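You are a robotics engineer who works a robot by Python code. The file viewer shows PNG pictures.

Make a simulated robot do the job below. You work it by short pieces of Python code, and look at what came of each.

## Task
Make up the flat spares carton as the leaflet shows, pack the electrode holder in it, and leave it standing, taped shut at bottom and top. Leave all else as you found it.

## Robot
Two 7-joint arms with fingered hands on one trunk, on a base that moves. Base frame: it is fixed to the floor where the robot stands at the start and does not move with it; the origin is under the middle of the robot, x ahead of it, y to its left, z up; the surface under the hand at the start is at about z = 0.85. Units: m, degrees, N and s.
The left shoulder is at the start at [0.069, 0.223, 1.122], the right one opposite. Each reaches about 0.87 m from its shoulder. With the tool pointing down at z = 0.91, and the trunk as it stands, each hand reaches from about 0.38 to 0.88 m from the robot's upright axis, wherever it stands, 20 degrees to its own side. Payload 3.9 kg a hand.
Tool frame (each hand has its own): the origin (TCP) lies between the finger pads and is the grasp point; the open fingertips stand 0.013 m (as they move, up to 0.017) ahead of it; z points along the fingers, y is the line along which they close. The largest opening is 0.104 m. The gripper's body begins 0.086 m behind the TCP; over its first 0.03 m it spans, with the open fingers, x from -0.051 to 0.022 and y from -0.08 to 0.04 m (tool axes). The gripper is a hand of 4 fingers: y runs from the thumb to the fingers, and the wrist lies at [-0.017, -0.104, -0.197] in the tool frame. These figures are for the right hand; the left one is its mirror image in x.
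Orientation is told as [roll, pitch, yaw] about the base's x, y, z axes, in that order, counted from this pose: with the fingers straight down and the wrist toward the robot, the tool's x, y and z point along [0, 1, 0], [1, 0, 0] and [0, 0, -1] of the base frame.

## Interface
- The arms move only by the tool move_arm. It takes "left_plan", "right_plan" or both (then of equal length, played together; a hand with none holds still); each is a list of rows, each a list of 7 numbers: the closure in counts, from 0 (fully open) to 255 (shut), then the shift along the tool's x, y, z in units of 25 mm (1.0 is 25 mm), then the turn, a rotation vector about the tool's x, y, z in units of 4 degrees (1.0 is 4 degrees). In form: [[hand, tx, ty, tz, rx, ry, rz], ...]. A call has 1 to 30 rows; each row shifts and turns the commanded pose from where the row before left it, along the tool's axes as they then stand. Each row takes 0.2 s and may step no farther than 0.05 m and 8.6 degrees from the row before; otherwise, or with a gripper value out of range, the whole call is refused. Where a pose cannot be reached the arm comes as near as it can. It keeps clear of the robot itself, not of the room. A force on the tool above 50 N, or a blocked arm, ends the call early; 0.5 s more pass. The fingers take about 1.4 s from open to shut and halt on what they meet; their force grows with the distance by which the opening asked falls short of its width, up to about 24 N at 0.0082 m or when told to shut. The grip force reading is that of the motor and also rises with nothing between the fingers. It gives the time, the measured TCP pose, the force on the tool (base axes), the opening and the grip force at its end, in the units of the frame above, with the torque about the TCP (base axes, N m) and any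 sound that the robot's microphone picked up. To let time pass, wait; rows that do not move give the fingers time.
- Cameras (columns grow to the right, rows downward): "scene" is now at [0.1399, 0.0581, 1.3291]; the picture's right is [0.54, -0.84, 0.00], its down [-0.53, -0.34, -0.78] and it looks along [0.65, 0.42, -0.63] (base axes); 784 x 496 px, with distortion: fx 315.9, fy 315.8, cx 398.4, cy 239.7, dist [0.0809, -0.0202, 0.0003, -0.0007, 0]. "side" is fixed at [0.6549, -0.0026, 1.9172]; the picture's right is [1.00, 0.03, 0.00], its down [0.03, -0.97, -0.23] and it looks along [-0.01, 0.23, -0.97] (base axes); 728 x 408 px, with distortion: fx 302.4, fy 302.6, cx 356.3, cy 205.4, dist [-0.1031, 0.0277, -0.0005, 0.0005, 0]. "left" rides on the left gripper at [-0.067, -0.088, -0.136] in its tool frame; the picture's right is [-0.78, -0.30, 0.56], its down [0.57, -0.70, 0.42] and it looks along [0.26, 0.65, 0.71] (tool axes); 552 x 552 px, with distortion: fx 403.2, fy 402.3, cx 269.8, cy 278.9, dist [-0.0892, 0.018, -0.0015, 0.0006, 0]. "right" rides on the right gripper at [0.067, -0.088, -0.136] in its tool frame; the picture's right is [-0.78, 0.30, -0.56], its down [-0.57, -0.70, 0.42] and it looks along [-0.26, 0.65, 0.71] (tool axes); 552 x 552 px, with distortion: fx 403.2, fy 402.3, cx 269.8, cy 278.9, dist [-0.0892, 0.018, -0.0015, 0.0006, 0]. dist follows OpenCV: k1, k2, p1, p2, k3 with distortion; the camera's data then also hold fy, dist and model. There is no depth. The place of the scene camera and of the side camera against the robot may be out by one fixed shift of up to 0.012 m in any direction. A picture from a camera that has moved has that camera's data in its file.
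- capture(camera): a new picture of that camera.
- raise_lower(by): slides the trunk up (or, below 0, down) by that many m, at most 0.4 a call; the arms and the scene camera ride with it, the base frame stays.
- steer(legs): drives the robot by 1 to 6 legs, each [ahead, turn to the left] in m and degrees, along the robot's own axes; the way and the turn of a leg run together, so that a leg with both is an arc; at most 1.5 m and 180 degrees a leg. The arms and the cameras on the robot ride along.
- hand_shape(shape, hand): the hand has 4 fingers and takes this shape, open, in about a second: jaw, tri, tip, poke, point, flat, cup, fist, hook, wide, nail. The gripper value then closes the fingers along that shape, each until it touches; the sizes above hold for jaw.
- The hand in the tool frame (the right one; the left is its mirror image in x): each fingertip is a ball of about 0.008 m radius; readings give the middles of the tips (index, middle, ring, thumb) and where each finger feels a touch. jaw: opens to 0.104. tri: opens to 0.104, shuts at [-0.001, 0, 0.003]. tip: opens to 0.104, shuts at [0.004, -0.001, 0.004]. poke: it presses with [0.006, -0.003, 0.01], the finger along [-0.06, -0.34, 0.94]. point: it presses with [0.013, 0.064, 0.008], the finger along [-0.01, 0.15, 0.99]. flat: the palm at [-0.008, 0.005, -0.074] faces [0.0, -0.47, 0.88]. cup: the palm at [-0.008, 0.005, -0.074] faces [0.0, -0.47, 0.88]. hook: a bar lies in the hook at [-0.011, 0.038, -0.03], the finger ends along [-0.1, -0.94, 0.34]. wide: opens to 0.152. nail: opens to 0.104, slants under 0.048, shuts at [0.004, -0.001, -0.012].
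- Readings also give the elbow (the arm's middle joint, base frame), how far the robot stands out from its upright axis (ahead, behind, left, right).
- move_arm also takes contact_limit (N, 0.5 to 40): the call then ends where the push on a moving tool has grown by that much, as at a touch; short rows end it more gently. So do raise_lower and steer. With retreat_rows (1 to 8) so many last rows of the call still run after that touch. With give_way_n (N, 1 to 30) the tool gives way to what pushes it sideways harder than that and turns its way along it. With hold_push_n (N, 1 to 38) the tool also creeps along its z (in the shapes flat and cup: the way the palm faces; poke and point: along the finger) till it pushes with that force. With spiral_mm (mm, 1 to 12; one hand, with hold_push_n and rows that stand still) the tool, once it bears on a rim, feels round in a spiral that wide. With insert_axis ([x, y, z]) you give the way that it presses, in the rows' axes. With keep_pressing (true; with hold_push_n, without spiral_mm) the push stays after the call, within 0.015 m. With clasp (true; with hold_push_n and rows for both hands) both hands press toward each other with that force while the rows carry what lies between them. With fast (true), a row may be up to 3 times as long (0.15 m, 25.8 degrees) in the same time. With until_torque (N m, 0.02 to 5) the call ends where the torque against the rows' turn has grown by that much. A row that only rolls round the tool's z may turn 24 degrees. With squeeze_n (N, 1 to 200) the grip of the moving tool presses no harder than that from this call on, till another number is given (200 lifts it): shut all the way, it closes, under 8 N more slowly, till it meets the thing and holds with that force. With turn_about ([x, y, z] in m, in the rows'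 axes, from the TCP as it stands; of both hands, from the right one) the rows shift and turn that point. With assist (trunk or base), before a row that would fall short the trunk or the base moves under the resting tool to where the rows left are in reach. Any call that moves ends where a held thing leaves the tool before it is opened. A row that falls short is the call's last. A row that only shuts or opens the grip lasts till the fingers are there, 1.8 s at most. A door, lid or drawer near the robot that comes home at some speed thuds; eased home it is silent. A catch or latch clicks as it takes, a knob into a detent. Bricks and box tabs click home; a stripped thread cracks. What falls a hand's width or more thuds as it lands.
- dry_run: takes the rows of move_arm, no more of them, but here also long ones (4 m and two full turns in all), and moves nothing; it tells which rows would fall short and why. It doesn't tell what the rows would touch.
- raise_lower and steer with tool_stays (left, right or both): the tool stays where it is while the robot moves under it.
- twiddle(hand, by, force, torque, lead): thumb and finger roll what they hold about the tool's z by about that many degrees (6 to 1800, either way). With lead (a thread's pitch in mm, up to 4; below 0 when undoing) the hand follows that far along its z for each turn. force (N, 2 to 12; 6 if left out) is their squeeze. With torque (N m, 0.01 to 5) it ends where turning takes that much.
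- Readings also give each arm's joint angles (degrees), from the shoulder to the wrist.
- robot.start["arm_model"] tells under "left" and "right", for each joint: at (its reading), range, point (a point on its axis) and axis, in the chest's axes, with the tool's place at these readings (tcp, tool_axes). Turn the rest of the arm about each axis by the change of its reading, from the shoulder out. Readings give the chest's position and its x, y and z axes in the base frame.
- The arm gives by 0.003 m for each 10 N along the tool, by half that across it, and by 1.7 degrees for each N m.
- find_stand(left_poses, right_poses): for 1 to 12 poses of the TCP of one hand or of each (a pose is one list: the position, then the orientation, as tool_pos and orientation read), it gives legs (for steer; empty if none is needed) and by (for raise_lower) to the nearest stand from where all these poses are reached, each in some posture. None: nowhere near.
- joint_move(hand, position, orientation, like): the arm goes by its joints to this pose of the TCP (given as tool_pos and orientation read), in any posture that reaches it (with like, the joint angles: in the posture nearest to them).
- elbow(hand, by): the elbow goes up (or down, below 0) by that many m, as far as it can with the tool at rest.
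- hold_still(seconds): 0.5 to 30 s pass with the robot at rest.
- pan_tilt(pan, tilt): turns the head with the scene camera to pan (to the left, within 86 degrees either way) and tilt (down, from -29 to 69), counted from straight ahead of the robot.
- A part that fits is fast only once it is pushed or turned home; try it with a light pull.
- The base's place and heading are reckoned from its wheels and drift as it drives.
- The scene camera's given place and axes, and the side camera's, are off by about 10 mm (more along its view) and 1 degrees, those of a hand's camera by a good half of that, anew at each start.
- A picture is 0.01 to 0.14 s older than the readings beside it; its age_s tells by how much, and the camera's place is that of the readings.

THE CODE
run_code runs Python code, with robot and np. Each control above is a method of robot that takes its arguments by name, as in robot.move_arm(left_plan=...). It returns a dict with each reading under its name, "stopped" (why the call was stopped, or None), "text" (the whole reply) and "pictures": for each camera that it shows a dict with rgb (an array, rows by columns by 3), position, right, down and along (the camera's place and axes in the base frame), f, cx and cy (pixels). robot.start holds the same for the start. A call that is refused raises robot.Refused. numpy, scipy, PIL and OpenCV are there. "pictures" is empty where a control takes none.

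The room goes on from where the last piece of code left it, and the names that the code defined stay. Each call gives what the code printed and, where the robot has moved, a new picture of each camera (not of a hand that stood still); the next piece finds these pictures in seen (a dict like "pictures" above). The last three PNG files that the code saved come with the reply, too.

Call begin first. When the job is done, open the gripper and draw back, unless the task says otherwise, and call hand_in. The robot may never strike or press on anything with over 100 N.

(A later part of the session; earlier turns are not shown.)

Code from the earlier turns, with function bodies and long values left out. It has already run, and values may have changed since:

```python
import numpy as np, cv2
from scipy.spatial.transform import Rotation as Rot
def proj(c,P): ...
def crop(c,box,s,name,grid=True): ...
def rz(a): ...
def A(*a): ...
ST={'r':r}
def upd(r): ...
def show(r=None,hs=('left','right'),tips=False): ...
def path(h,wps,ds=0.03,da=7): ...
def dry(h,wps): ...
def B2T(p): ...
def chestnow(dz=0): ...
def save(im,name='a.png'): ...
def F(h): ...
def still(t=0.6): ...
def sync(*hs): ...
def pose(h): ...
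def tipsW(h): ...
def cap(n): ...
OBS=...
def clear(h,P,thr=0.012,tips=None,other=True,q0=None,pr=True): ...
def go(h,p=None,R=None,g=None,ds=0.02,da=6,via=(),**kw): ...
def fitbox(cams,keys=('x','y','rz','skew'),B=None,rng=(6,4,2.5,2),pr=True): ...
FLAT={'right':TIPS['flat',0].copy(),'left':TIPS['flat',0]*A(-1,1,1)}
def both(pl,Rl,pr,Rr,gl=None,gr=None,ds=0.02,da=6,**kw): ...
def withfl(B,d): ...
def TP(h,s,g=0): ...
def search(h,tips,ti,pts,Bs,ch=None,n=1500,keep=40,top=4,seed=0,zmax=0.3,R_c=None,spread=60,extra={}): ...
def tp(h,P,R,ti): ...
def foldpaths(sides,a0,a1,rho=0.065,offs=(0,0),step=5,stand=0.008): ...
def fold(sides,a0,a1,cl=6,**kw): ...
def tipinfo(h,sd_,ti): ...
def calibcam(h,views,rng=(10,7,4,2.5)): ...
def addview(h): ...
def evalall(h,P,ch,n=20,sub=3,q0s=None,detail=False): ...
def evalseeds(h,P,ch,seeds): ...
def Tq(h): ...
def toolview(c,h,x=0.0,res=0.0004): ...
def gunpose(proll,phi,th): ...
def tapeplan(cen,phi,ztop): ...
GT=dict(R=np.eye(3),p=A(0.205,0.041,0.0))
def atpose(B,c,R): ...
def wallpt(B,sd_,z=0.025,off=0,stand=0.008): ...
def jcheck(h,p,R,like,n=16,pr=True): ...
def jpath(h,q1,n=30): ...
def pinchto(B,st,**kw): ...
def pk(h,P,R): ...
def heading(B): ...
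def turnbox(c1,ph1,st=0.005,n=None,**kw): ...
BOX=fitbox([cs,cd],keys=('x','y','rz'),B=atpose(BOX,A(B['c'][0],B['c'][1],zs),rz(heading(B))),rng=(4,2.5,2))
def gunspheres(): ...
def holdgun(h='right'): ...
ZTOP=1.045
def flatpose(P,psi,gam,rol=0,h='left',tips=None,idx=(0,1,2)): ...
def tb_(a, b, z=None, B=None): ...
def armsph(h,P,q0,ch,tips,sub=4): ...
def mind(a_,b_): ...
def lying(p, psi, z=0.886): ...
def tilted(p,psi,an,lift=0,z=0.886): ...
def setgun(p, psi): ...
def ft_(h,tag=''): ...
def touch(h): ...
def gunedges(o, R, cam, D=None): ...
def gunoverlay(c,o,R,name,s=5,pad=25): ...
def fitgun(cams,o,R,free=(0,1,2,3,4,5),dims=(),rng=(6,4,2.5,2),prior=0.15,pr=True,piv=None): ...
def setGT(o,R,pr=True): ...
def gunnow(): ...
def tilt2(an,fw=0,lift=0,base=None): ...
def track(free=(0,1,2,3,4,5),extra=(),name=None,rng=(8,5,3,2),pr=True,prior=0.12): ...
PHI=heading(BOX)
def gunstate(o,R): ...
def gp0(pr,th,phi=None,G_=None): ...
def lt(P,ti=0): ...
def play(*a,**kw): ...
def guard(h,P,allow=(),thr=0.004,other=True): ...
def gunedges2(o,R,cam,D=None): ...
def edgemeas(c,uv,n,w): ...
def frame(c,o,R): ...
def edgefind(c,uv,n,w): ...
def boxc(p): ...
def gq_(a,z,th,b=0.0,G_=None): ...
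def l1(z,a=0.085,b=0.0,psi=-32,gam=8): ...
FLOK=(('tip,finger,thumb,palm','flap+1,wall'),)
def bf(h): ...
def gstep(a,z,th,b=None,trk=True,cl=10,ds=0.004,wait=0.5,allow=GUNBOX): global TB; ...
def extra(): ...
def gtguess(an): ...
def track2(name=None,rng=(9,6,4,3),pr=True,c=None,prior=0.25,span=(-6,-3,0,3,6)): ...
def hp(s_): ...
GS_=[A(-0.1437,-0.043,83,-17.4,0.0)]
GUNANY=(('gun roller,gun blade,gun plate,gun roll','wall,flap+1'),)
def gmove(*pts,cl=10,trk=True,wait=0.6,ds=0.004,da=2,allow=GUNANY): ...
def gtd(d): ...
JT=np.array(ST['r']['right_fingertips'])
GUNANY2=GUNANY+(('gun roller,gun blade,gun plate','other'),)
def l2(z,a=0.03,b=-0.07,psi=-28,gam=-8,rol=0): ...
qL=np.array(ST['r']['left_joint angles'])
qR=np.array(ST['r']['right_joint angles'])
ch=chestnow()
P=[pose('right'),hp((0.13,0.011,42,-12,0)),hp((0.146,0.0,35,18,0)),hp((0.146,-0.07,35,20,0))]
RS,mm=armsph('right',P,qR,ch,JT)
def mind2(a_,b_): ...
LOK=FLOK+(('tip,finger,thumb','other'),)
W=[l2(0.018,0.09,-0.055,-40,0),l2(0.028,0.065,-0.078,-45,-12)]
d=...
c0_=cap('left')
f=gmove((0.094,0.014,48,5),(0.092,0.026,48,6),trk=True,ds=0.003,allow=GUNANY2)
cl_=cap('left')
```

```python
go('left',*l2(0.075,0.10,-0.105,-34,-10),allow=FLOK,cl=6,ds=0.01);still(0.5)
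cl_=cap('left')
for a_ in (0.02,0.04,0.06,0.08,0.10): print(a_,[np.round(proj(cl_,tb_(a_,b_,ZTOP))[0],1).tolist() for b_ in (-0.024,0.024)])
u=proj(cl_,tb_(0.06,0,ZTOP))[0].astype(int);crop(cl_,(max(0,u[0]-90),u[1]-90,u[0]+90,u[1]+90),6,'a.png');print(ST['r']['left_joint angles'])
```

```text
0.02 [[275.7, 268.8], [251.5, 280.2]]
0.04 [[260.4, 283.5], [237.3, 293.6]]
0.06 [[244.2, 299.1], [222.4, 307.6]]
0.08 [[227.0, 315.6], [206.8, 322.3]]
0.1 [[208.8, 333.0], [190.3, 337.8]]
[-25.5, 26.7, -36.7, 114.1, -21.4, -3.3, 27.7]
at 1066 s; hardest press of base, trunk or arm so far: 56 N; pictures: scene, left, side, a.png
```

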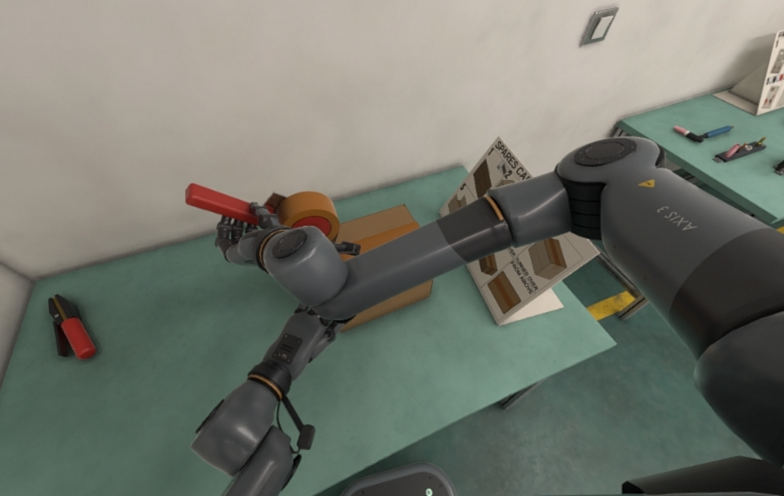

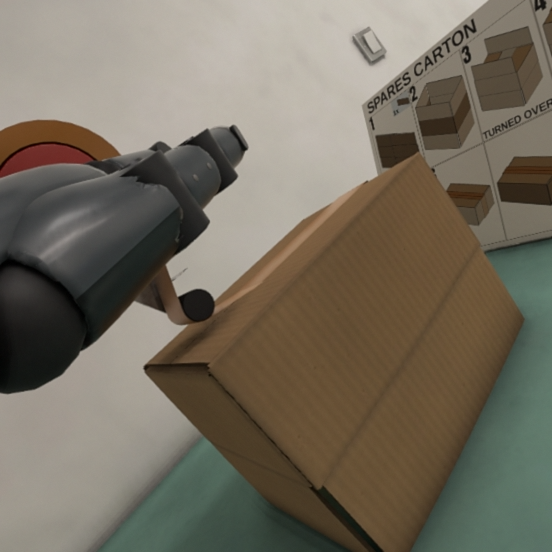

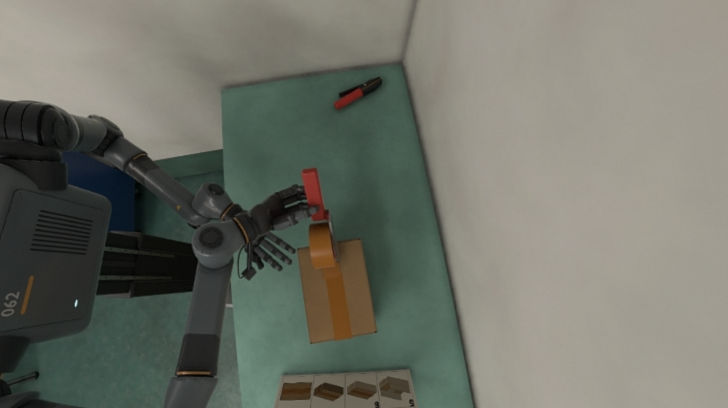

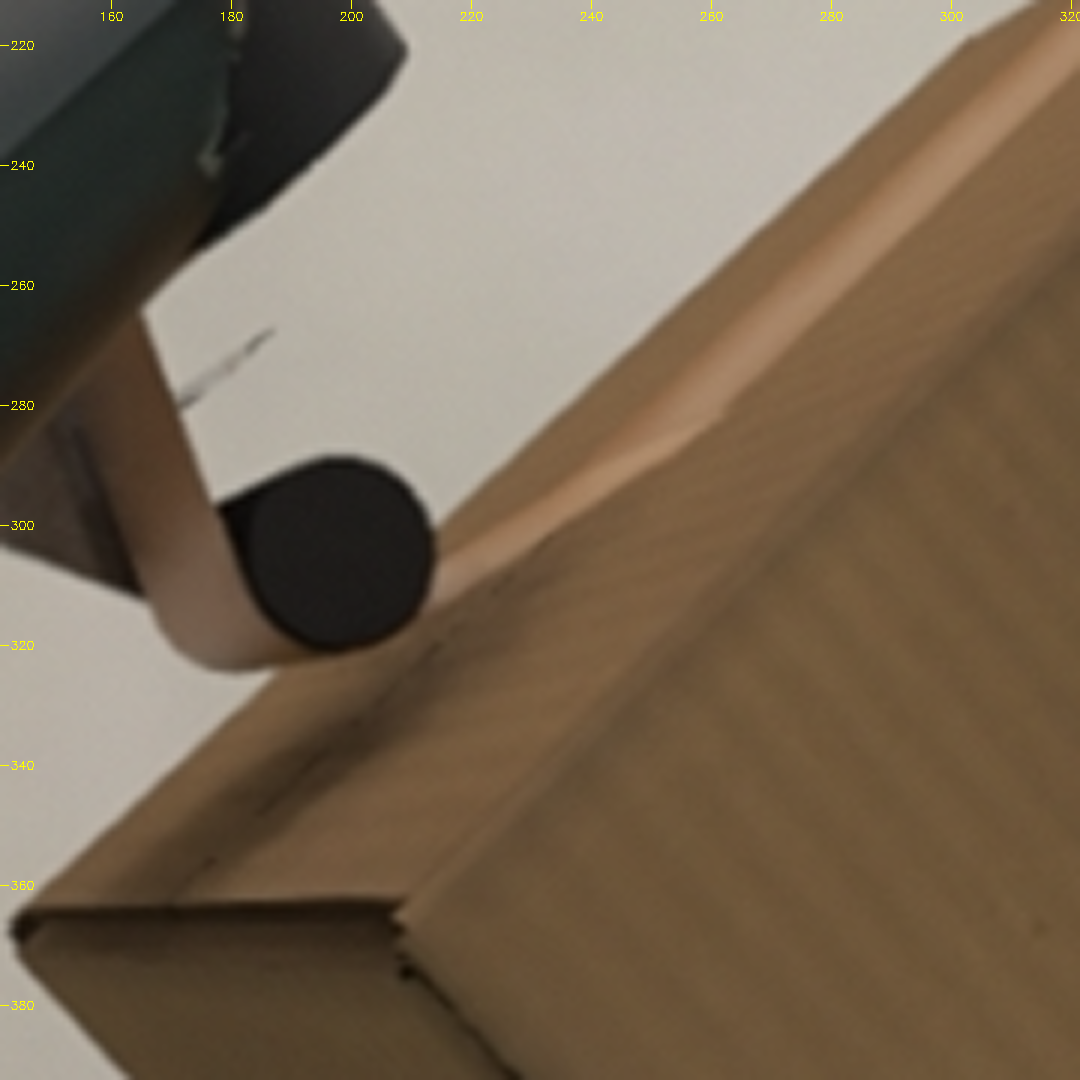

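```python
BOX0=atpose(BOX,BOX['c'],BOX['R']);qR=np.array(ST['r']['right_joint angles']);qL=np.array(ST['r']['left_joint angles'])
try:
  for sh_ in (0.0,0.085):
    BOX['c']=BOX0['c']-BOX0['R'][:,0]*sh_
    for chz in (1.40,1.33,1.27):
      ch=(A(0,0,chz),np.eye(3));out=[]
      for th,d in ((15,23),(5,20),(-5,16)):
        P=[hp((0.09,0.02,45,6,0)),hp((0.13,0.011,25,-14,0)),hp((0.146,0.0,th,d,0)),hp((0.146,-0.07,th,d,0))]
        RS,mm=armsph('right',P,qR,ch,JT);out.append((int(mm),np.round(RS[-1][3]).astype(int).tolist()))
      print(sh_,chz,out)
finally: BOX['c']=BOX0['c'].copy()
print(B2T(BOX['c']),OBS['leaflet'])
```

```text
0.0 1.4 [(4, [69, -18, -102, 55, 15, -72, -80]), (-497, [59, -23, -103, 41, 10, -72, -89]), (-865, [66, -23, -121, 43, 28, -73, -85])]
0.0 1.33 [(10, [86, -12, -102, 70, 30, -76, -76]), (1, [79, -21, -104, 56, 28, -76, -84]), (-490, [65, -23, -101, 45, 15, -79, -94])]
0.0 1.27 [(15, [99, -7, -101, 78, 41, -77, -73]), (7, [94, -15, -103, 67, 40, -78, -80]), (0, [86, -22, -105, 56, 36, -79, -87])]
0.085 1.4 [(22, [65, 1, -99, 77, 8, -76, -80]), (16, [61, -7, -101, 65, 6, -76, -86]), (8, [55, -14, -102, 50, 2, -73, -90])]
0.085 1.33 [(17, [82, 6, -102, 89, 22, -79, -74]), (17, [78, -1, -104, 80, 22, -81, -80]), (15, [72, -7, -105, 69, 18, -81, -86])]
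0.085 1.27 [(15, [95, 9, -102, 97, 33, -79, -71]), (15, [93, 2, -105, 89, 34, -81, -75]), (15, [88, -3, -107, 81, 32, -83, -80])]
[ 0.5868 -0.1529  0.9907] (array([ 0.6346, -0.3878,  0.985 ]), array([[ 0.055 ,  0.9936, -0.0987],
       [-0.4834,  0.113 ,  0.8681],
       [ 0.8737, -0.    ,  0.4865]]), array([0.1545, 0.22  , 0.004 ]))
at 1066 s; hardest press of base, trunk or arm so far: 56 N; pictures: none, as the robot has not moved
```

```python
f=gmove((0.050,0.022,48,6),(0.043,0.013,48,4),(0.043,0.0115,48,-9),trk=True,ds=0.004,allow=GUNANY2)
if f[2]<5: f=gmove((0.044,0.0115,48,-12),trk=False)
f=gmove((0.09,0.0115,44,GS_[0][3]-0.5),trk=True,ds=0.004)
f=gmove((0.125,0.0115,38,GS_[0][3]-1.5),trk=True,ds=0.004)
cl_=cap('left');u=proj(cl_,tb_(0.08,0,ZTOP))[0].astype(int);crop(cl_,(max(0,u[0]-90),u[1]-90,u[0]+90,u[1]+90),6,'a.png')
```

```text
[0.043, 0.0115, 48.0, -9.0, 0.002] R F [-0.1 -0.2  5.6] Tz -0.30 L F [-0.3  0.1 -0.1]  []
  track 0.85 GT [ 0.2022  0.0076 -0.0093] [-1.3  4.  -9.1] th,lean,yaw [46.9  1.1  1.1] roller [ 0.0376 -0.0054  0.0119]
[0.09, 0.0115, 44.0, -9.5, 0.002] R F [-0.7  0.2  5.8] Tz -0.55 L F [-0.4 -0.1 -0.1]  ['heard: rip, rip']
  track 0.84 GT [ 0.204   0.0049 -0.0092] [-2.   3.7 -9.5] th,lean,yaw [42.9  1.2  0.8] roller [ 0.0826 -0.0056  0.0119]
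[0.125, 0.0115, 38.0, -11.0, 0.002] R F [-0.3  0.3  5.8] Tz -0.53 L F [-0.3 -0.4  0.1]  ['heard: rip, rip']
  track 0.79 GT [ 0.2058 -0.0004 -0.0075] [ -2.2   3.5 -10.7] th,lean,yaw [36.9  1.2  0.3] roller [ 0.1165 -0.0033  0.0107]
at 1080 s; hardest press of base, trunk or arm so far: 56 N; pictures: scene, right, side, a.png
```

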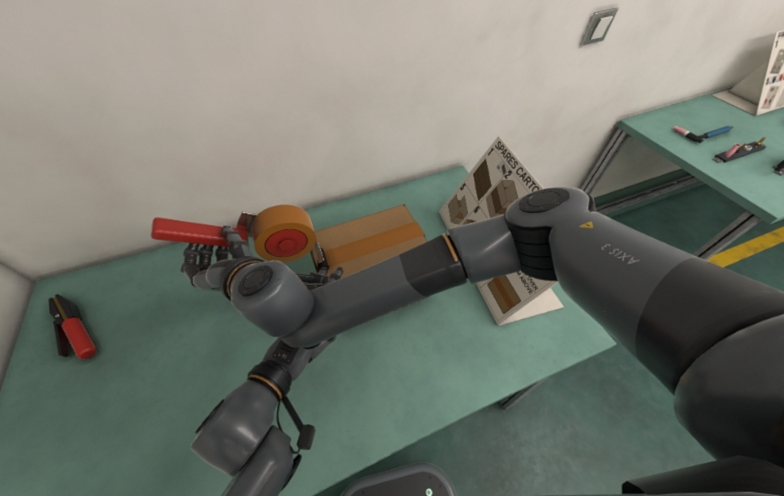

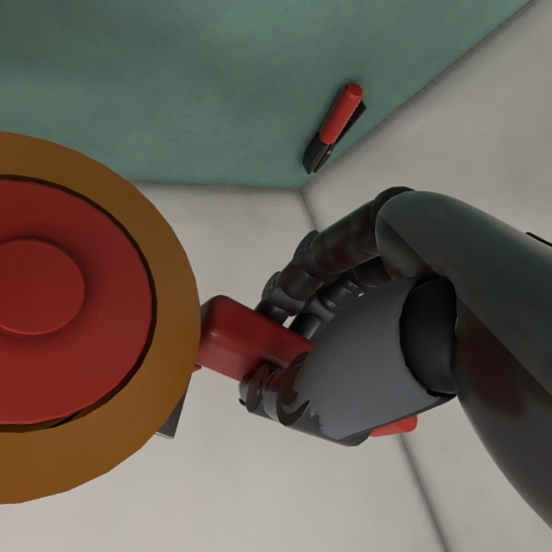

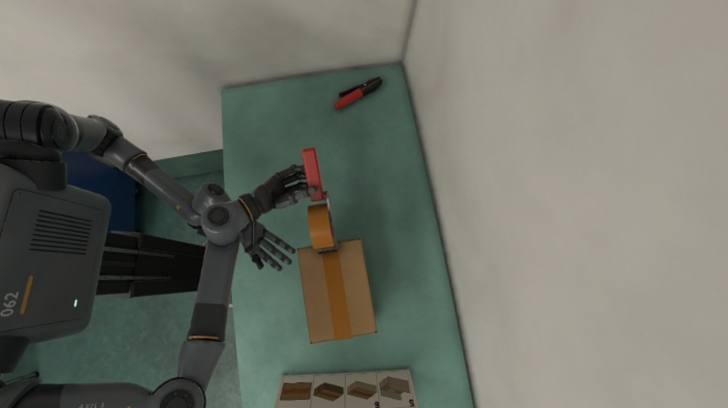

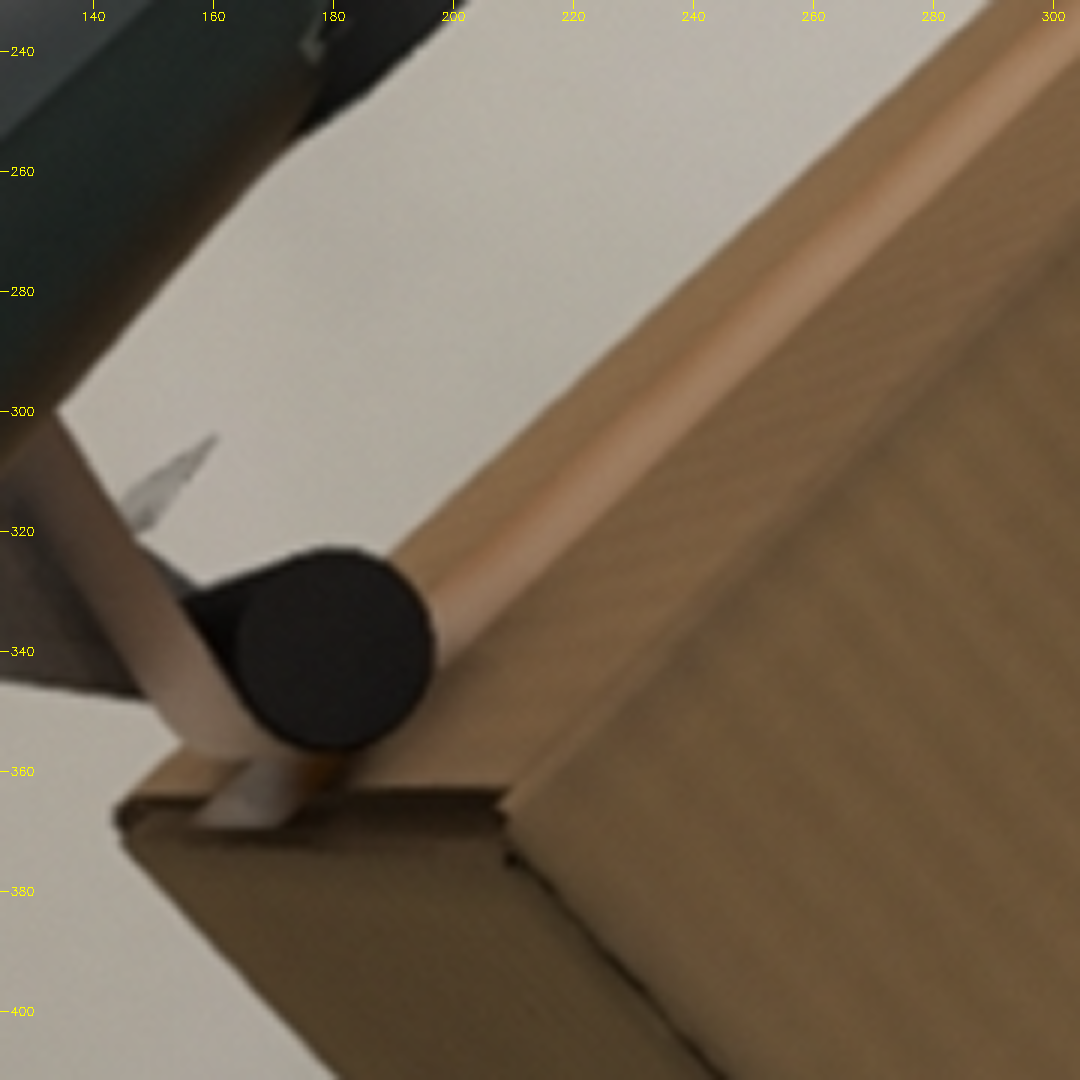

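```python
def gtd(d): return dict(p=A(0.2045-0.00002*(d+12)**2,0.0400+0.0037*d-0.00001*max(0,d)**2,-0.0065),R=Rot.from_rotvec(np.radians([-1.5,3.2,0])).as_matrix()@rz(d))
GS_[0][:2]=(0.118,0.0115)
f=gmove((0.119,0.012,40,2,0.0),(0.119,0.024,42,7),trk=True,ds=0.004)
def l3(a,b=0.0,z=-0.085,psi=PHI-180+21,gam=10):
    p,R_=flatpose(A(0,0,0),psi,gam,idx=(0,1));return tb_(a,b,ZTOP+z)-R_@FLAT['left'][:2].mean(0),R_
W=[l3(0.16,-0.12,0.03,psi=-40,gam=0),l3(0.19,-0.07,-0.06,psi=-52,gam=8),l3(0.155)]
print(dry('left',W));w=clear('left',path('left',W,0.02,6),thr=0.02)
if all(v[0]>0.008 for v in w.values()):
    go('left',*W[-1],via=W[:-1],cl=6);still(0.5);print(np.round([boxc(x) for x in tipsW('left')],4),ST['r']['left_joint angles'])
```

```text
[0.119, 0.024, 42.0, 7.0, 0.0] R F [ 0.1 -0.   0.2] Tz 0.28 L F [-0.  -0.1 -0.2]  []
  track 0.83 GT [ 0.1948  0.0799 -0.0045] [ 0.8  3.2 10.8] th,lean,yaw [46.2 -1.7  0.7] roller [0.1315 0.001  0.011 ]
every row is in reach
left fingertips at the last pose, as now bent (base frame): [[0.559, 0.104, 0.96], [0.589, 0.108, 0.958], [0.607, 0.132, 0.96], [0.515, 0.128, 0.969]]
clear left n 16 margin 29 err 0.000 q [ 27.  49. -74.  67.  -6.  25.  51.] {('tip', 'wall a+'): (0.012, 15)}
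[[ 0.1555 -0.0136 -0.0872]
 [ 0.1543  0.0156 -0.0882]
 [ 0.1735  0.0389 -0.086 ]
 [ 0.1883 -0.0527 -0.0765]] [27.4, 49.5, -75.2, 66.6, -3.4, 24.4, 49.3]
at 1097 s; hardest press of base, trunk or arm so far: 56 N; pictures: scene, right, left, side
```

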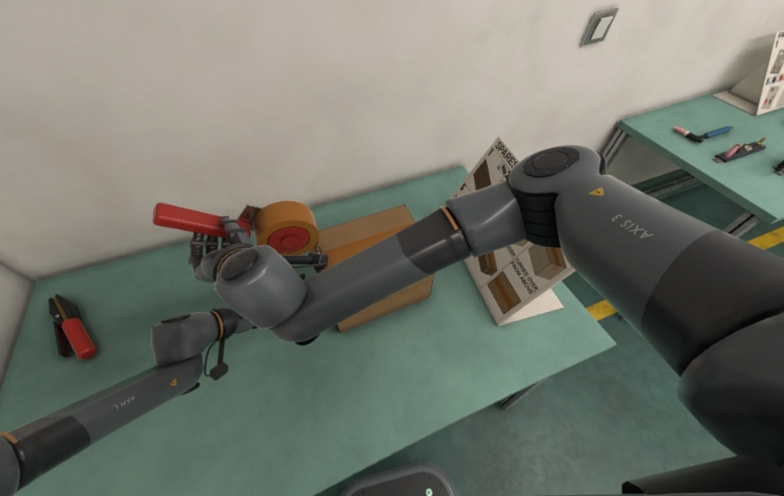

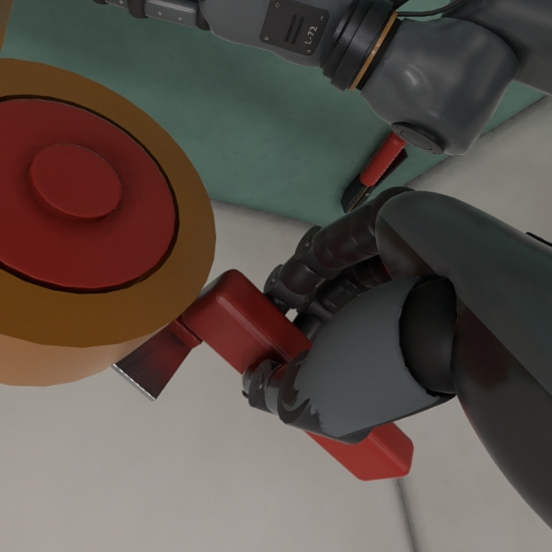

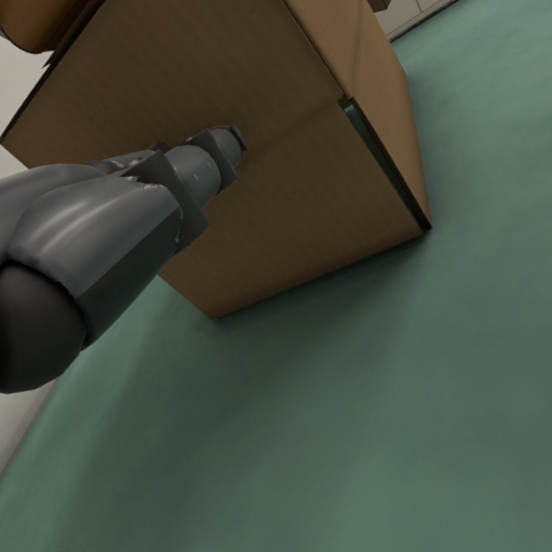

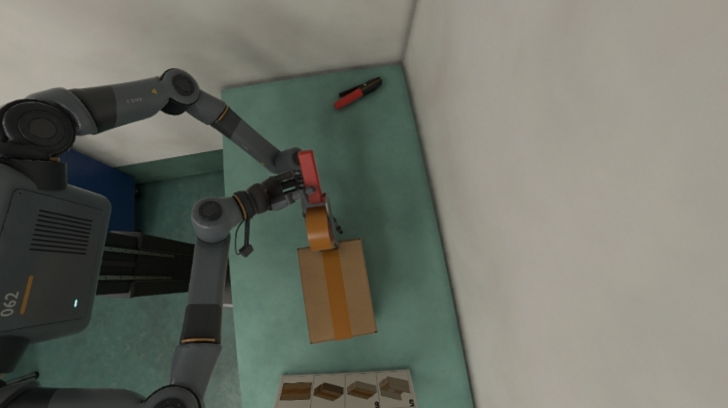

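```python
f=gmove((0.122,0.022,46,11.5),trk=True)
go('left',*l3(0.141),allow=FLOK,cl=3,ds=0.004);still(0.5);print(np.round(bf('left'),1),touch('left'))
def slide(d):
    t_=BOX['R'][:,0]
    r=both(pose('left')[0]-t_*d,None,pose('right')[0]-t_*d,None,allow=FLOK+GUNANY,cl=6,ds=0.004);still(0.5)
    print(np.round(bf('left'),1),np.round(bf('right')+A(0,0,4.2),1),touch('left'),extra(),r['stopped'])
    B=atpose(BOX,BOX['c']-t_*d,BOX['R']);return fitbox([cap('scene'),cap('side')],keys=('x','y','rz'),B=B,rng=(6,4,2.5,2))
BOX=slide(0.03);print(heading(BOX),np.round([boxc(x) for x in tipsW('left')[:2]],4))
BOX=slide(0.055);print(heading(BOX),np.round([boxc(x) for x in tipsW('left')[:2]],4));track2()
```

```text
[0.122, 0.022, 46.0, 11.5, 0.0] R F [0.1 0.2 0.2] Tz 0.30 L F [ 0.  -0.1 -0.1]  []
  track 0.85 GT [ 0.1964  0.0742 -0.0083] [1.3 4.  8.7] th,lean,yaw [43.6 -1.6  1.6] roller [ 0.1183 -0.0015  0.0242]
[ 0.4 -0.1 -0.1] []
[ 0.8  0.4 -0.3] [0.  0.1 0.1] ['left_touch: [[-0.022, 0.104, -0.0242], -, -, -]'] [] None
box c [ 0.5862 -0.1873  0.9907] skew 0.4 a [-0.017  1.     0.   ] c [0. 0. 1.] n [50, 132] med 0.58 {}
101.29211789553449 [[ 0.1456 -0.015  -0.0842]
 [ 0.1474  0.0146 -0.0911]]
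[ 0.7 -0.2  0. ] [0.  0.  0.3] [] [] None
box c [ 0.5889 -0.2453  0.9907] skew 0.4 a [-0.023  1.     0.   ] c [0. 0. 1.] n [33, 137] med 0.52 {}
101.62099005639644 [[ 0.1504 -0.0151 -0.0884]
 [ 0.1469  0.0154 -0.0836]]
  track 0.83 GT [ 0.1963  0.0763 -0.0078] [-0.2  3.7  9.7] th,lean,yaw [44.4 -0.7  0.7] roller [0.1257 0.0002 0.023 ]
at 1107 s; hardest press of base, trunk or arm so far: 56 N; pictures: scene, right, left, side
```

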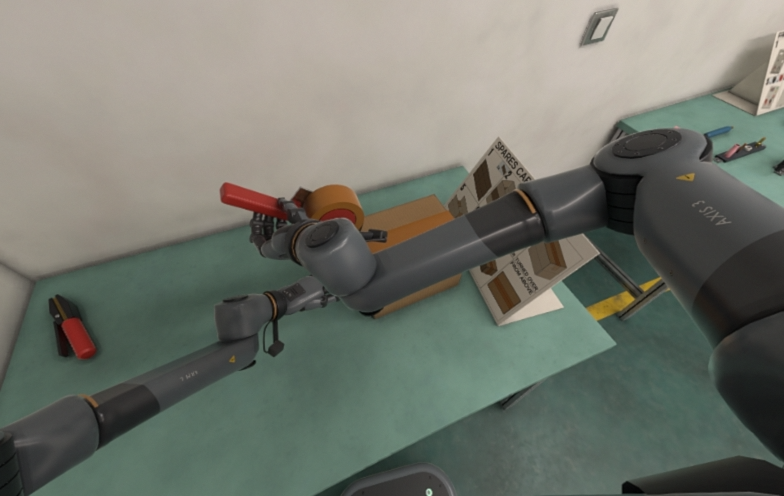

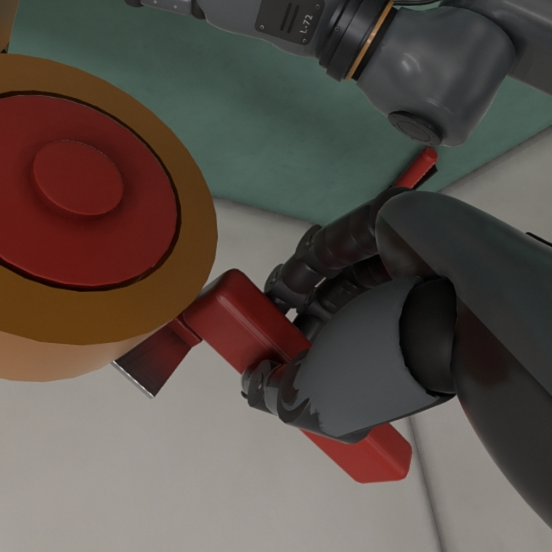

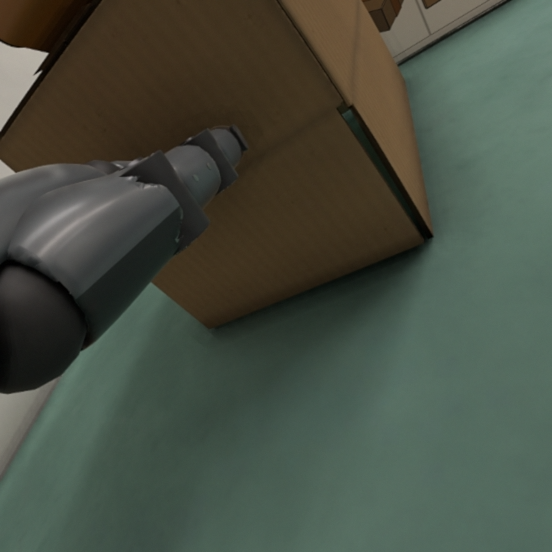

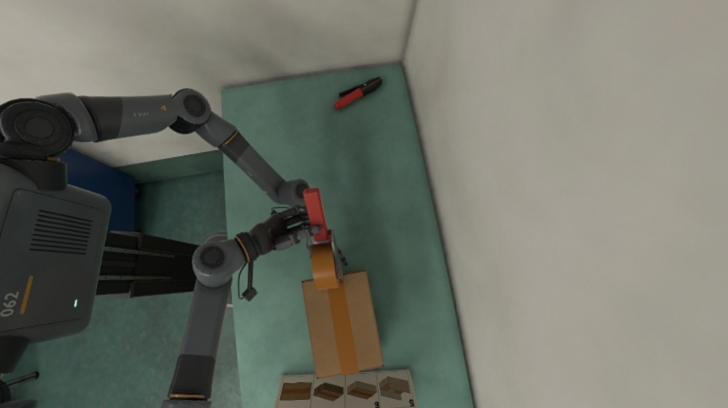

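```python
PHI=heading(BOX)
def gtd(d): return dict(p=A(0.2055-0.00002*(d+12)**2,0.0400+0.0039*d-0.00001*max(0,d)**2,-0.0075),R=Rot.from_rotvec(np.radians([-0.8,3.6,0])).as_matrix()@rz(d))
def rsph(S_,q0,ch,sub=2):
    out=[];mm=99;q=q0;Ge=dict(GT)
    for i,s_ in enumerate(S_):
        GT.update(gtd(s_[3]));holdgun()
        o_,m=armsph('right',[hp(S_[max(0,i-1)]),hp(s_)],q,ch,JT,sub=sub);q=o_[-1][3];out.append(o_[-1]);mm=min(mm,m)
    GT.update(Ge);holdgun();return out,mm
ch=(A(0,0,1.39),np.eye(3));qR=np.array(ST['r']['right_joint angles']);qL=np.array(ST['r']['left_joint angles']);JT=np.array(ST['r']['right_fingertips'])
RS,mm=rsph([(0.125,0.022,44,10,0),(0.135,0.018,25,12,0),(0.135,0.018,5,13,0),(0.146,0.0,5,20,0),(0.146,-0.07,5,20,0),(0.146,-0.07,30,12,0),(0.146,-0.07,56,10,0)],qR,ch);print(mm)
res_=[]
for a_ in (0.0,0.05):
 for b_ in (0.0,0.05):
  for psi in (-20,-40,-60):
   for gam in (30,45,60):
    pl=flatpose(tb_(a_,b_),psi,gam,idx=(1,))
    LS,ml=armsph('left',[pl,pl],A(45,45,-70,75,0,-20,50),ch,FLAT['left'],sub=2)
    d=[mind(LS[-1],x) for x in RS];res_.append((min(x[0] for x in d[2:5]),min(x[0] for x in d[5:]),int(ml),a_,b_,psi,gam,np.round(LS[-1][3]).astype(int).tolist(),min(d[2:5])[1:]))
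res_.sort(key=lambda x:-min(x[0],0.04)-min(x[2],25)*0.002)
for x in res_[:12]: print(x)
```

```text
18.64845383660039
(0.045, 0.004, 45, 0.05, 0.0, -60, 60, [86, 32, -88, 86, 91, -70, 10], ('forearm', 'wrist'))
(0.042, 0.01, 43, 0.05, 0.05, -60, 60, [86, 27, -87, 71, 94, -71, 0], ('forearm', 'wrist'))
(0.035, 0.011, 41, 0.05, 0.05, -40, 60, [84, 27, -84, 76, 87, -73, 26], ('forearm', 'wrist'))
(0.034, 0.035, 43, 0.0, 0.0, -60, 60, [87, 22, -86, 74, 91, -72, 9], ('forearm', 'wrist'))
(0.032, 0.004, 41, 0.05, 0.0, -40, 60, [83, 31, -84, 90, 84, -73, 35], ('forearm', 'wrist'))
(0.026, 0.009, 52, 0.0, 0.05, -60, 45, [81, 29, -87, 77, 87, -54, 5], ('forearm', 'wrist'))
(0.022, 0.025, 40, 0.0, 0.0, -40, 60, [84, 21, -83, 79, 85, -74, 34], ('forearm', 'wrist'))
(0.022, 0.039, 37, 0.0, 0.05, -60, 60, [87, 15, -84, 56, 93, -73, -3], ('forearm', 'wrist'))
(0.02, 0.004, 35, 0.05, 0.0, -20, 60, [80, 28, -81, 90, 79, -78, 59], ('forearm', 'wrist'))
(0.02, 0.009, 37, 0.05, 0.05, -20, 60, [81, 25, -81, 78, 82, -77, 50], ('forearm', 'wrist'))
(0.016, -0.001, 52, 0.0, 0.0, -60, 45, [80, 34, -87, 91, 80, -54, 16], ('forearm', 'wrist'))
(0.016, 0.033, 38, 0.0, 0.05, -40, 60, [85, 16, -82, 63, 88, -74, 24], ('forearm', 'wrist'))
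at 1107 s; hardest press of base, trunk or arm so far: 56 N; pictures: none, as the robot has not moved
```

```python
W=[l3(0.30,0.0,-0.06),flatpose(tb_(0.47,0.06,ZTOP+0.03),-40,18)]
print(dry('left',W));w=clear('left',path('left',W,0.02,6),thr=0.03)
go('left',*W[-1],via=W[:-1],cl=None,allow=FLOK);still(0.5)
r=upd(robot.raise_lower(by=float(1.39-chestnow()[0][2]),tool_stays='both'));still(0.5);sync();print(r['stopped'],chestnow()[0])
o,R=track2();GS_[0]=A(*boxc(o)[[0,2]],gunstate(o,R)[0],np.degrees(Rot.from_matrix(GT['R']).as_rotvec())[2],0.0);print(GS_)
gmove((0.128,0.026,25,11),ds=0.01,da=3);gmove((0.130,0.026,8,12.5),ds=0.01,da=3);show()
```

```text
every row is in reach
left fingertips at the last pose, as now bent (base frame): [[0.565, 0.319, 1.082], [0.593, 0.331, 1.085], [0.603, 0.359, 1.086], [0.518, 0.326, 1.102]]
clear left n 18 margin 54 err 0.000 q [ 22.  86. -68.  90.  -3.  22.  68.] {('tip', 'wall a+'): (0.025, 0)}
None [0.0019 0.0005 1.3874]
  track 0.81 GT [ 0.1945  0.0759 -0.0075] [0.  3.7 9.8] th,lean,yaw [44.4 -0.9  1. ] roller [0.1273 0.     0.0239]
[array([ 0.1273,  0.0239, 44.4235,  9.7587,  0.    ])]
[0.128, 0.026, 25.0, 11.0, 0.0] R F [ 0.2 -0.2  0.4] Tz 0.35 L F [ 0.1  0.  -0. ]  []
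  track 0.82 GT [ 0.1934  0.0783 -0.0066] [ 0.1  3.9 10.4] th,lean,yaw [24.4 -0.4  0.3] roller [ 0.1289 -0.0001  0.028 ]
[0.13, 0.026, 8.0, 12.5, 0.0] R F [-0.3  0.1  0.1] Tz 0.36 L F [ 0.2 -0.4 -0. ]  []
  track 0.68 GT [ 0.1944  0.0794 -0.0124] [-1.8  4.7 11. ] th,lean,yaw [6.4 1.4 0.7] roller [ 0.1299 -0.006   0.0341]
t 1121.5 stopped: None
  left [0.5089, 0.3895, 1.043] [0.1, -10.2, -40.2] F [0.7, 1.0, 0.0] T [-0.02, 0.0, 0.02] gap 0.0 gf 0.1 flat q [28.5, 97.4, -71.1, 98.2, -3.8, 23.3, 75.1]
  right [0.5492, 0.1859, 1.1428] [95.4, 85.4, -69.1] F [-0.7, 0.0, -4.4] T [0.35, 0.08, -0.04] gap 0.0223 gf 24.2 jaw q [89.5, 11.4, -104.9, 97.5, 26.4, -74.5, -67.9]
   > left_mean force: [-0.41, 0.13, -0.04]
   > right_mean force: [0.15, -0.28, -4.11]
   > right_touch: [[0.01, 0.0241, 0.0029], [-0.0097, 0.0202, 0.0022], [-0.0299, 0.0157, -0.0007], [-0.0005, -0.0013, 0.0022]]
   > hardest press of base, trunk or arm so far: 56 N
   > stops so far: 4, the hardest at 53 N
at 1121 s; hardest press of base, trunk or arm so far: 56 N; pictures: scene, right, left, side
```

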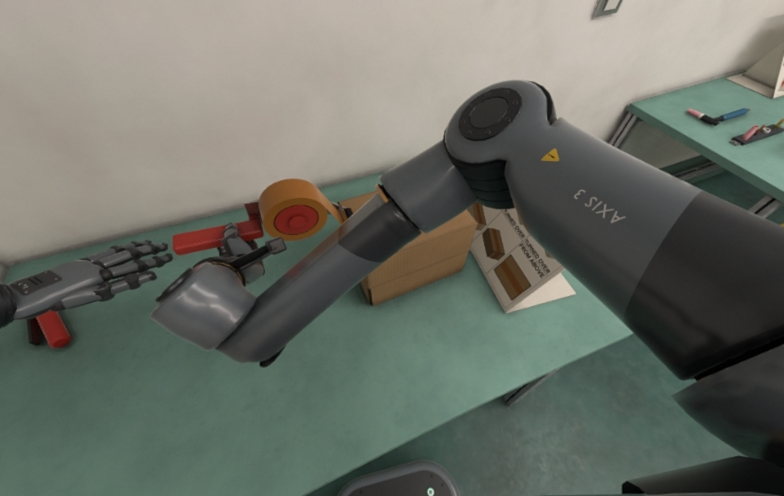

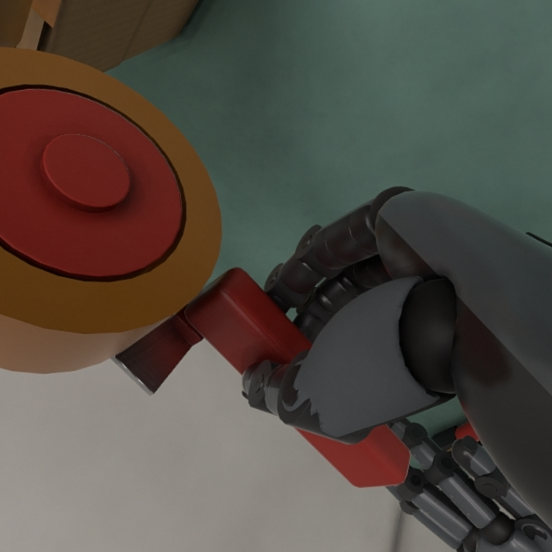

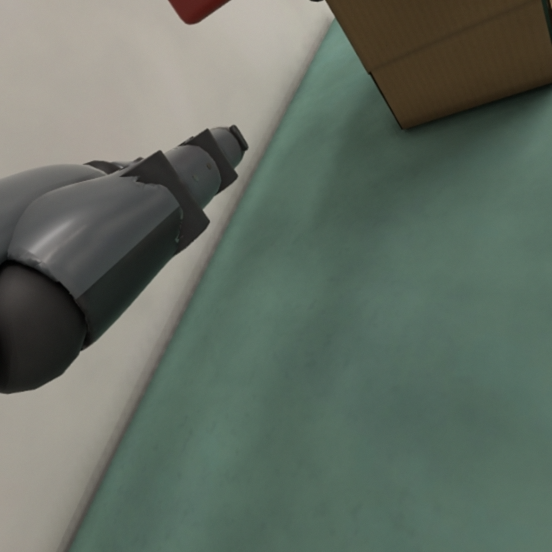

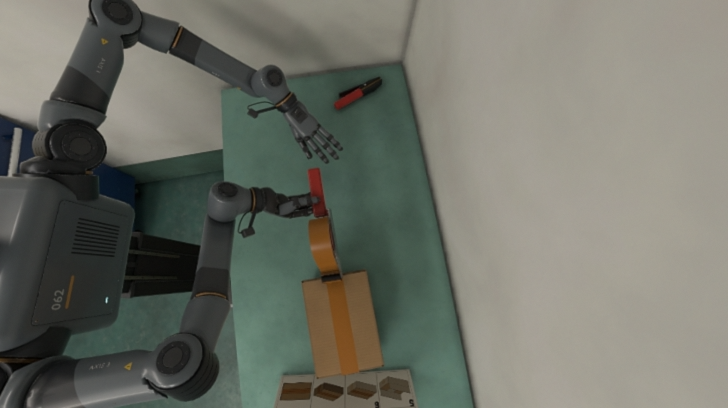

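```python
def l4(z,a=0.03,b=0.0,psi=-60,gam=60): return flatpose(tb_(a,b,ZTOP+z),psi,gam,idx=(1,))
W=[l4(0.15,0.47,0.07,-42,20),l4(0.24,0.36,0.08,-50,28),l4(0.235,0.14,0.05,-58,42),l4(0.12,0.04,0.0,-60,58),l4(0.03)]
print(dry('left',W));w=clear('left',path('left',W,0.02,6),thr=0.04)
if all(v[0]>0.015 for v in w.values()):
    go('left',*W[-1],via=W[:-1],cl=None);still(0.5);print(np.round([boxc(x) for x in tipsW('left')],4),ST['r']['left_joint angles'])
cd=cap('side');crop(cd,(290,200,400,310),8,'b.png')
```

```text
every row is in reach
left fingertips at the last pose, as now bent (base frame): [[0.589, -0.113, 1.091], [0.617, -0.107, 1.084], [0.639, -0.089, 1.092], [0.558, -0.11, 1.133]]
clear left n 39 margin 6 err 0.000 q [ 100.   27. -107.   61.  -61.   64.  165.] {('tip', 'flap+1 a+'): (0.037, 38), ('tip', 'flap+1 b+'): (0.032, 38), ('tip', 'flap+1 b-'): (0.032, 38)}
[[ 0.0294 -0.0287  0.0467]
 [ 0.0277  0.0002  0.0382]
 [ 0.0418  0.0252  0.0459]
 [ 0.0378 -0.0582  0.0875]] [85.9, 27.1, -82.7, 59.4, -84.3, 75.7, 168.6]
at 1131 s; hardest press of base, trunk or arm so far: 56 N; pictures: scene, left, side, b.png
```

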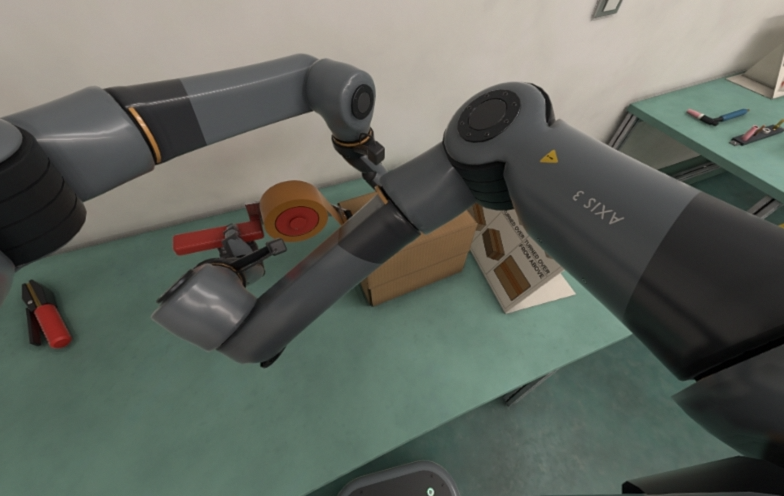

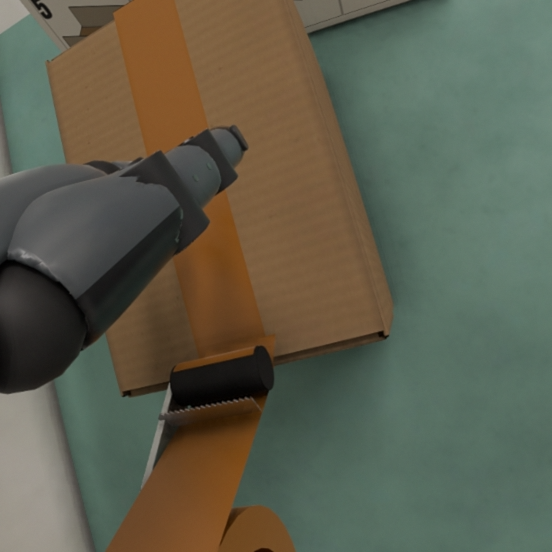

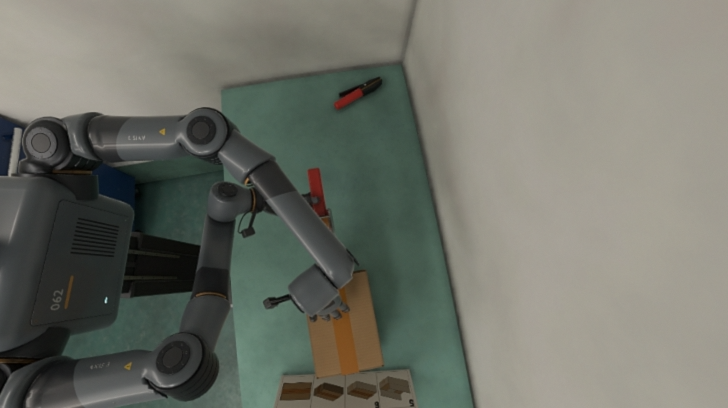

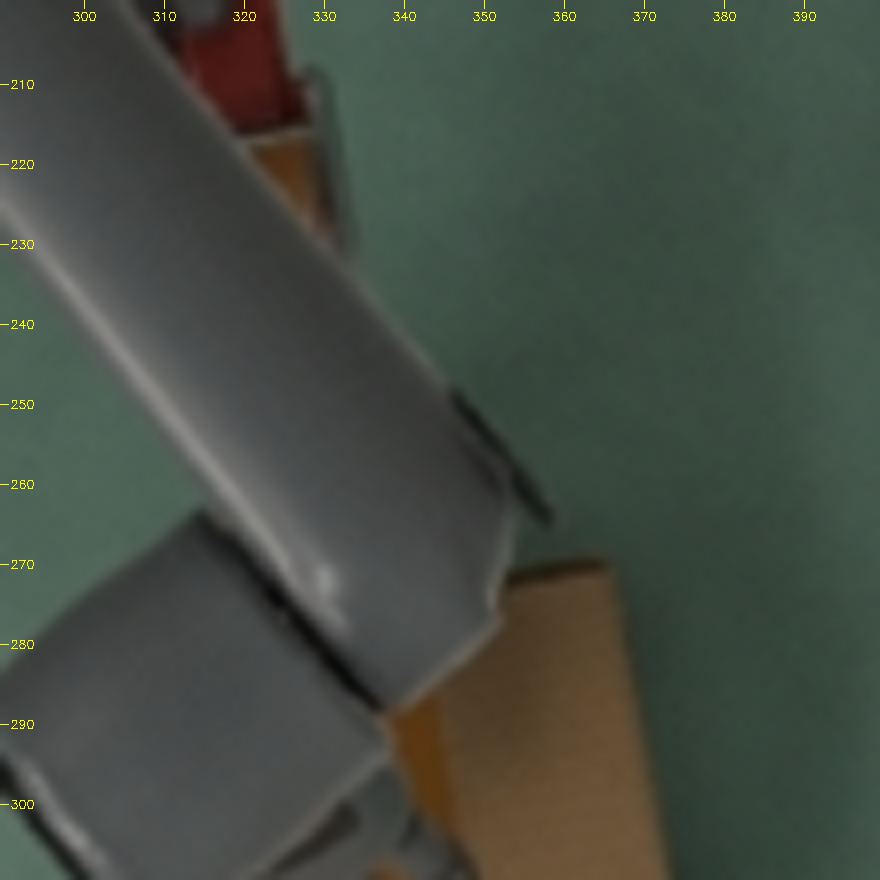

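```python
for z in (0.006,0.0,-0.003,-0.006,-0.009,-0.012):
    go('left',*l4(z),allow=FLOK,cl=9,ds=0.006);still(0.5);print(z,np.round(bf('left'),1),np.round(boxc(tipsW('left')[1]),4),touch('left'))
    if F('left')[2]>9: break
cl_=cap('left');B=fitbox([cl_,cap('side'),cap('scene')],keys=('x','y','rz'),rng=(4,2.5,2));print(np.round(boxc(B['c']),4),heading(B))
gmove((0.152,0.022,7,12.5,0.003),ds=0.005,trk=False);gmove((0.153,-0.002,5,12.5),ds=0.005)
cl_=cap('left');crop(cl_,(100,250,400,520),3,'a.png')
```

```text
0.006 [-0.1  0.1  0. ] [ 0.0278 -0.0005  0.0137] []
0.0 [0.  0.4 0.1] [0.0287 0.0008 0.007 ] []
-0.003 [ 0.1 -0.1  0.7] [0.029  0.0001 0.0051] ['left_touch: [-, [0.0109, 0.11, -0.0141], -, -]']
-0.006 [0.6 0.1 2.8] [0.0283 0.0005 0.0044] ['left_touch: [-, [0.0102, 0.1097, -0.0147], -, -]']
-0.009 [1.6 0.1 6.9] [0.0275 0.001  0.0039] ['left_touch: [-, [0.0111, 0.1087, -0.0147], -, -]']
!! left err 0.0055 1.7
-0.012 [ 3.  -1.2 10.7] [0.0272 0.0015 0.0035] ['left_touch: [-, [0.0109, 0.1117, -0.0172], -, -]']
box c [ 0.5887 -0.2456  0.9907] skew 0.4 a [-0.026  1.     0.   ] c [0. 0. 1.] n [73, 110, 67] med 0.56 {}
[-0.0003 -0.0002 -0.0543] 101.79645891364264
[0.152, 0.022, 7.0, 12.5, 0.003] R F [0.1 0.4 0.1] Tz 0.39 L F [ 2.8 -0.7  9.6]  []
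[0.153, -0.002, 5.0, 12.5, 0.003] R F [-0.2  0.  -0.1] Tz 0.38 L F [ 1.4 -0.3  9.8]  []
  track 0.73 GT [ 0.1924  0.0837 -0.0187] [-2.8  5.7 12.2] th,lean,yaw [4.7 2.4 1.8] roller [ 0.1535 -0.0083  0.0006]
at 1145 s; hardest press of base, trunk or arm so far: 56 N; pictures: scene, right, left, side, a.png
```

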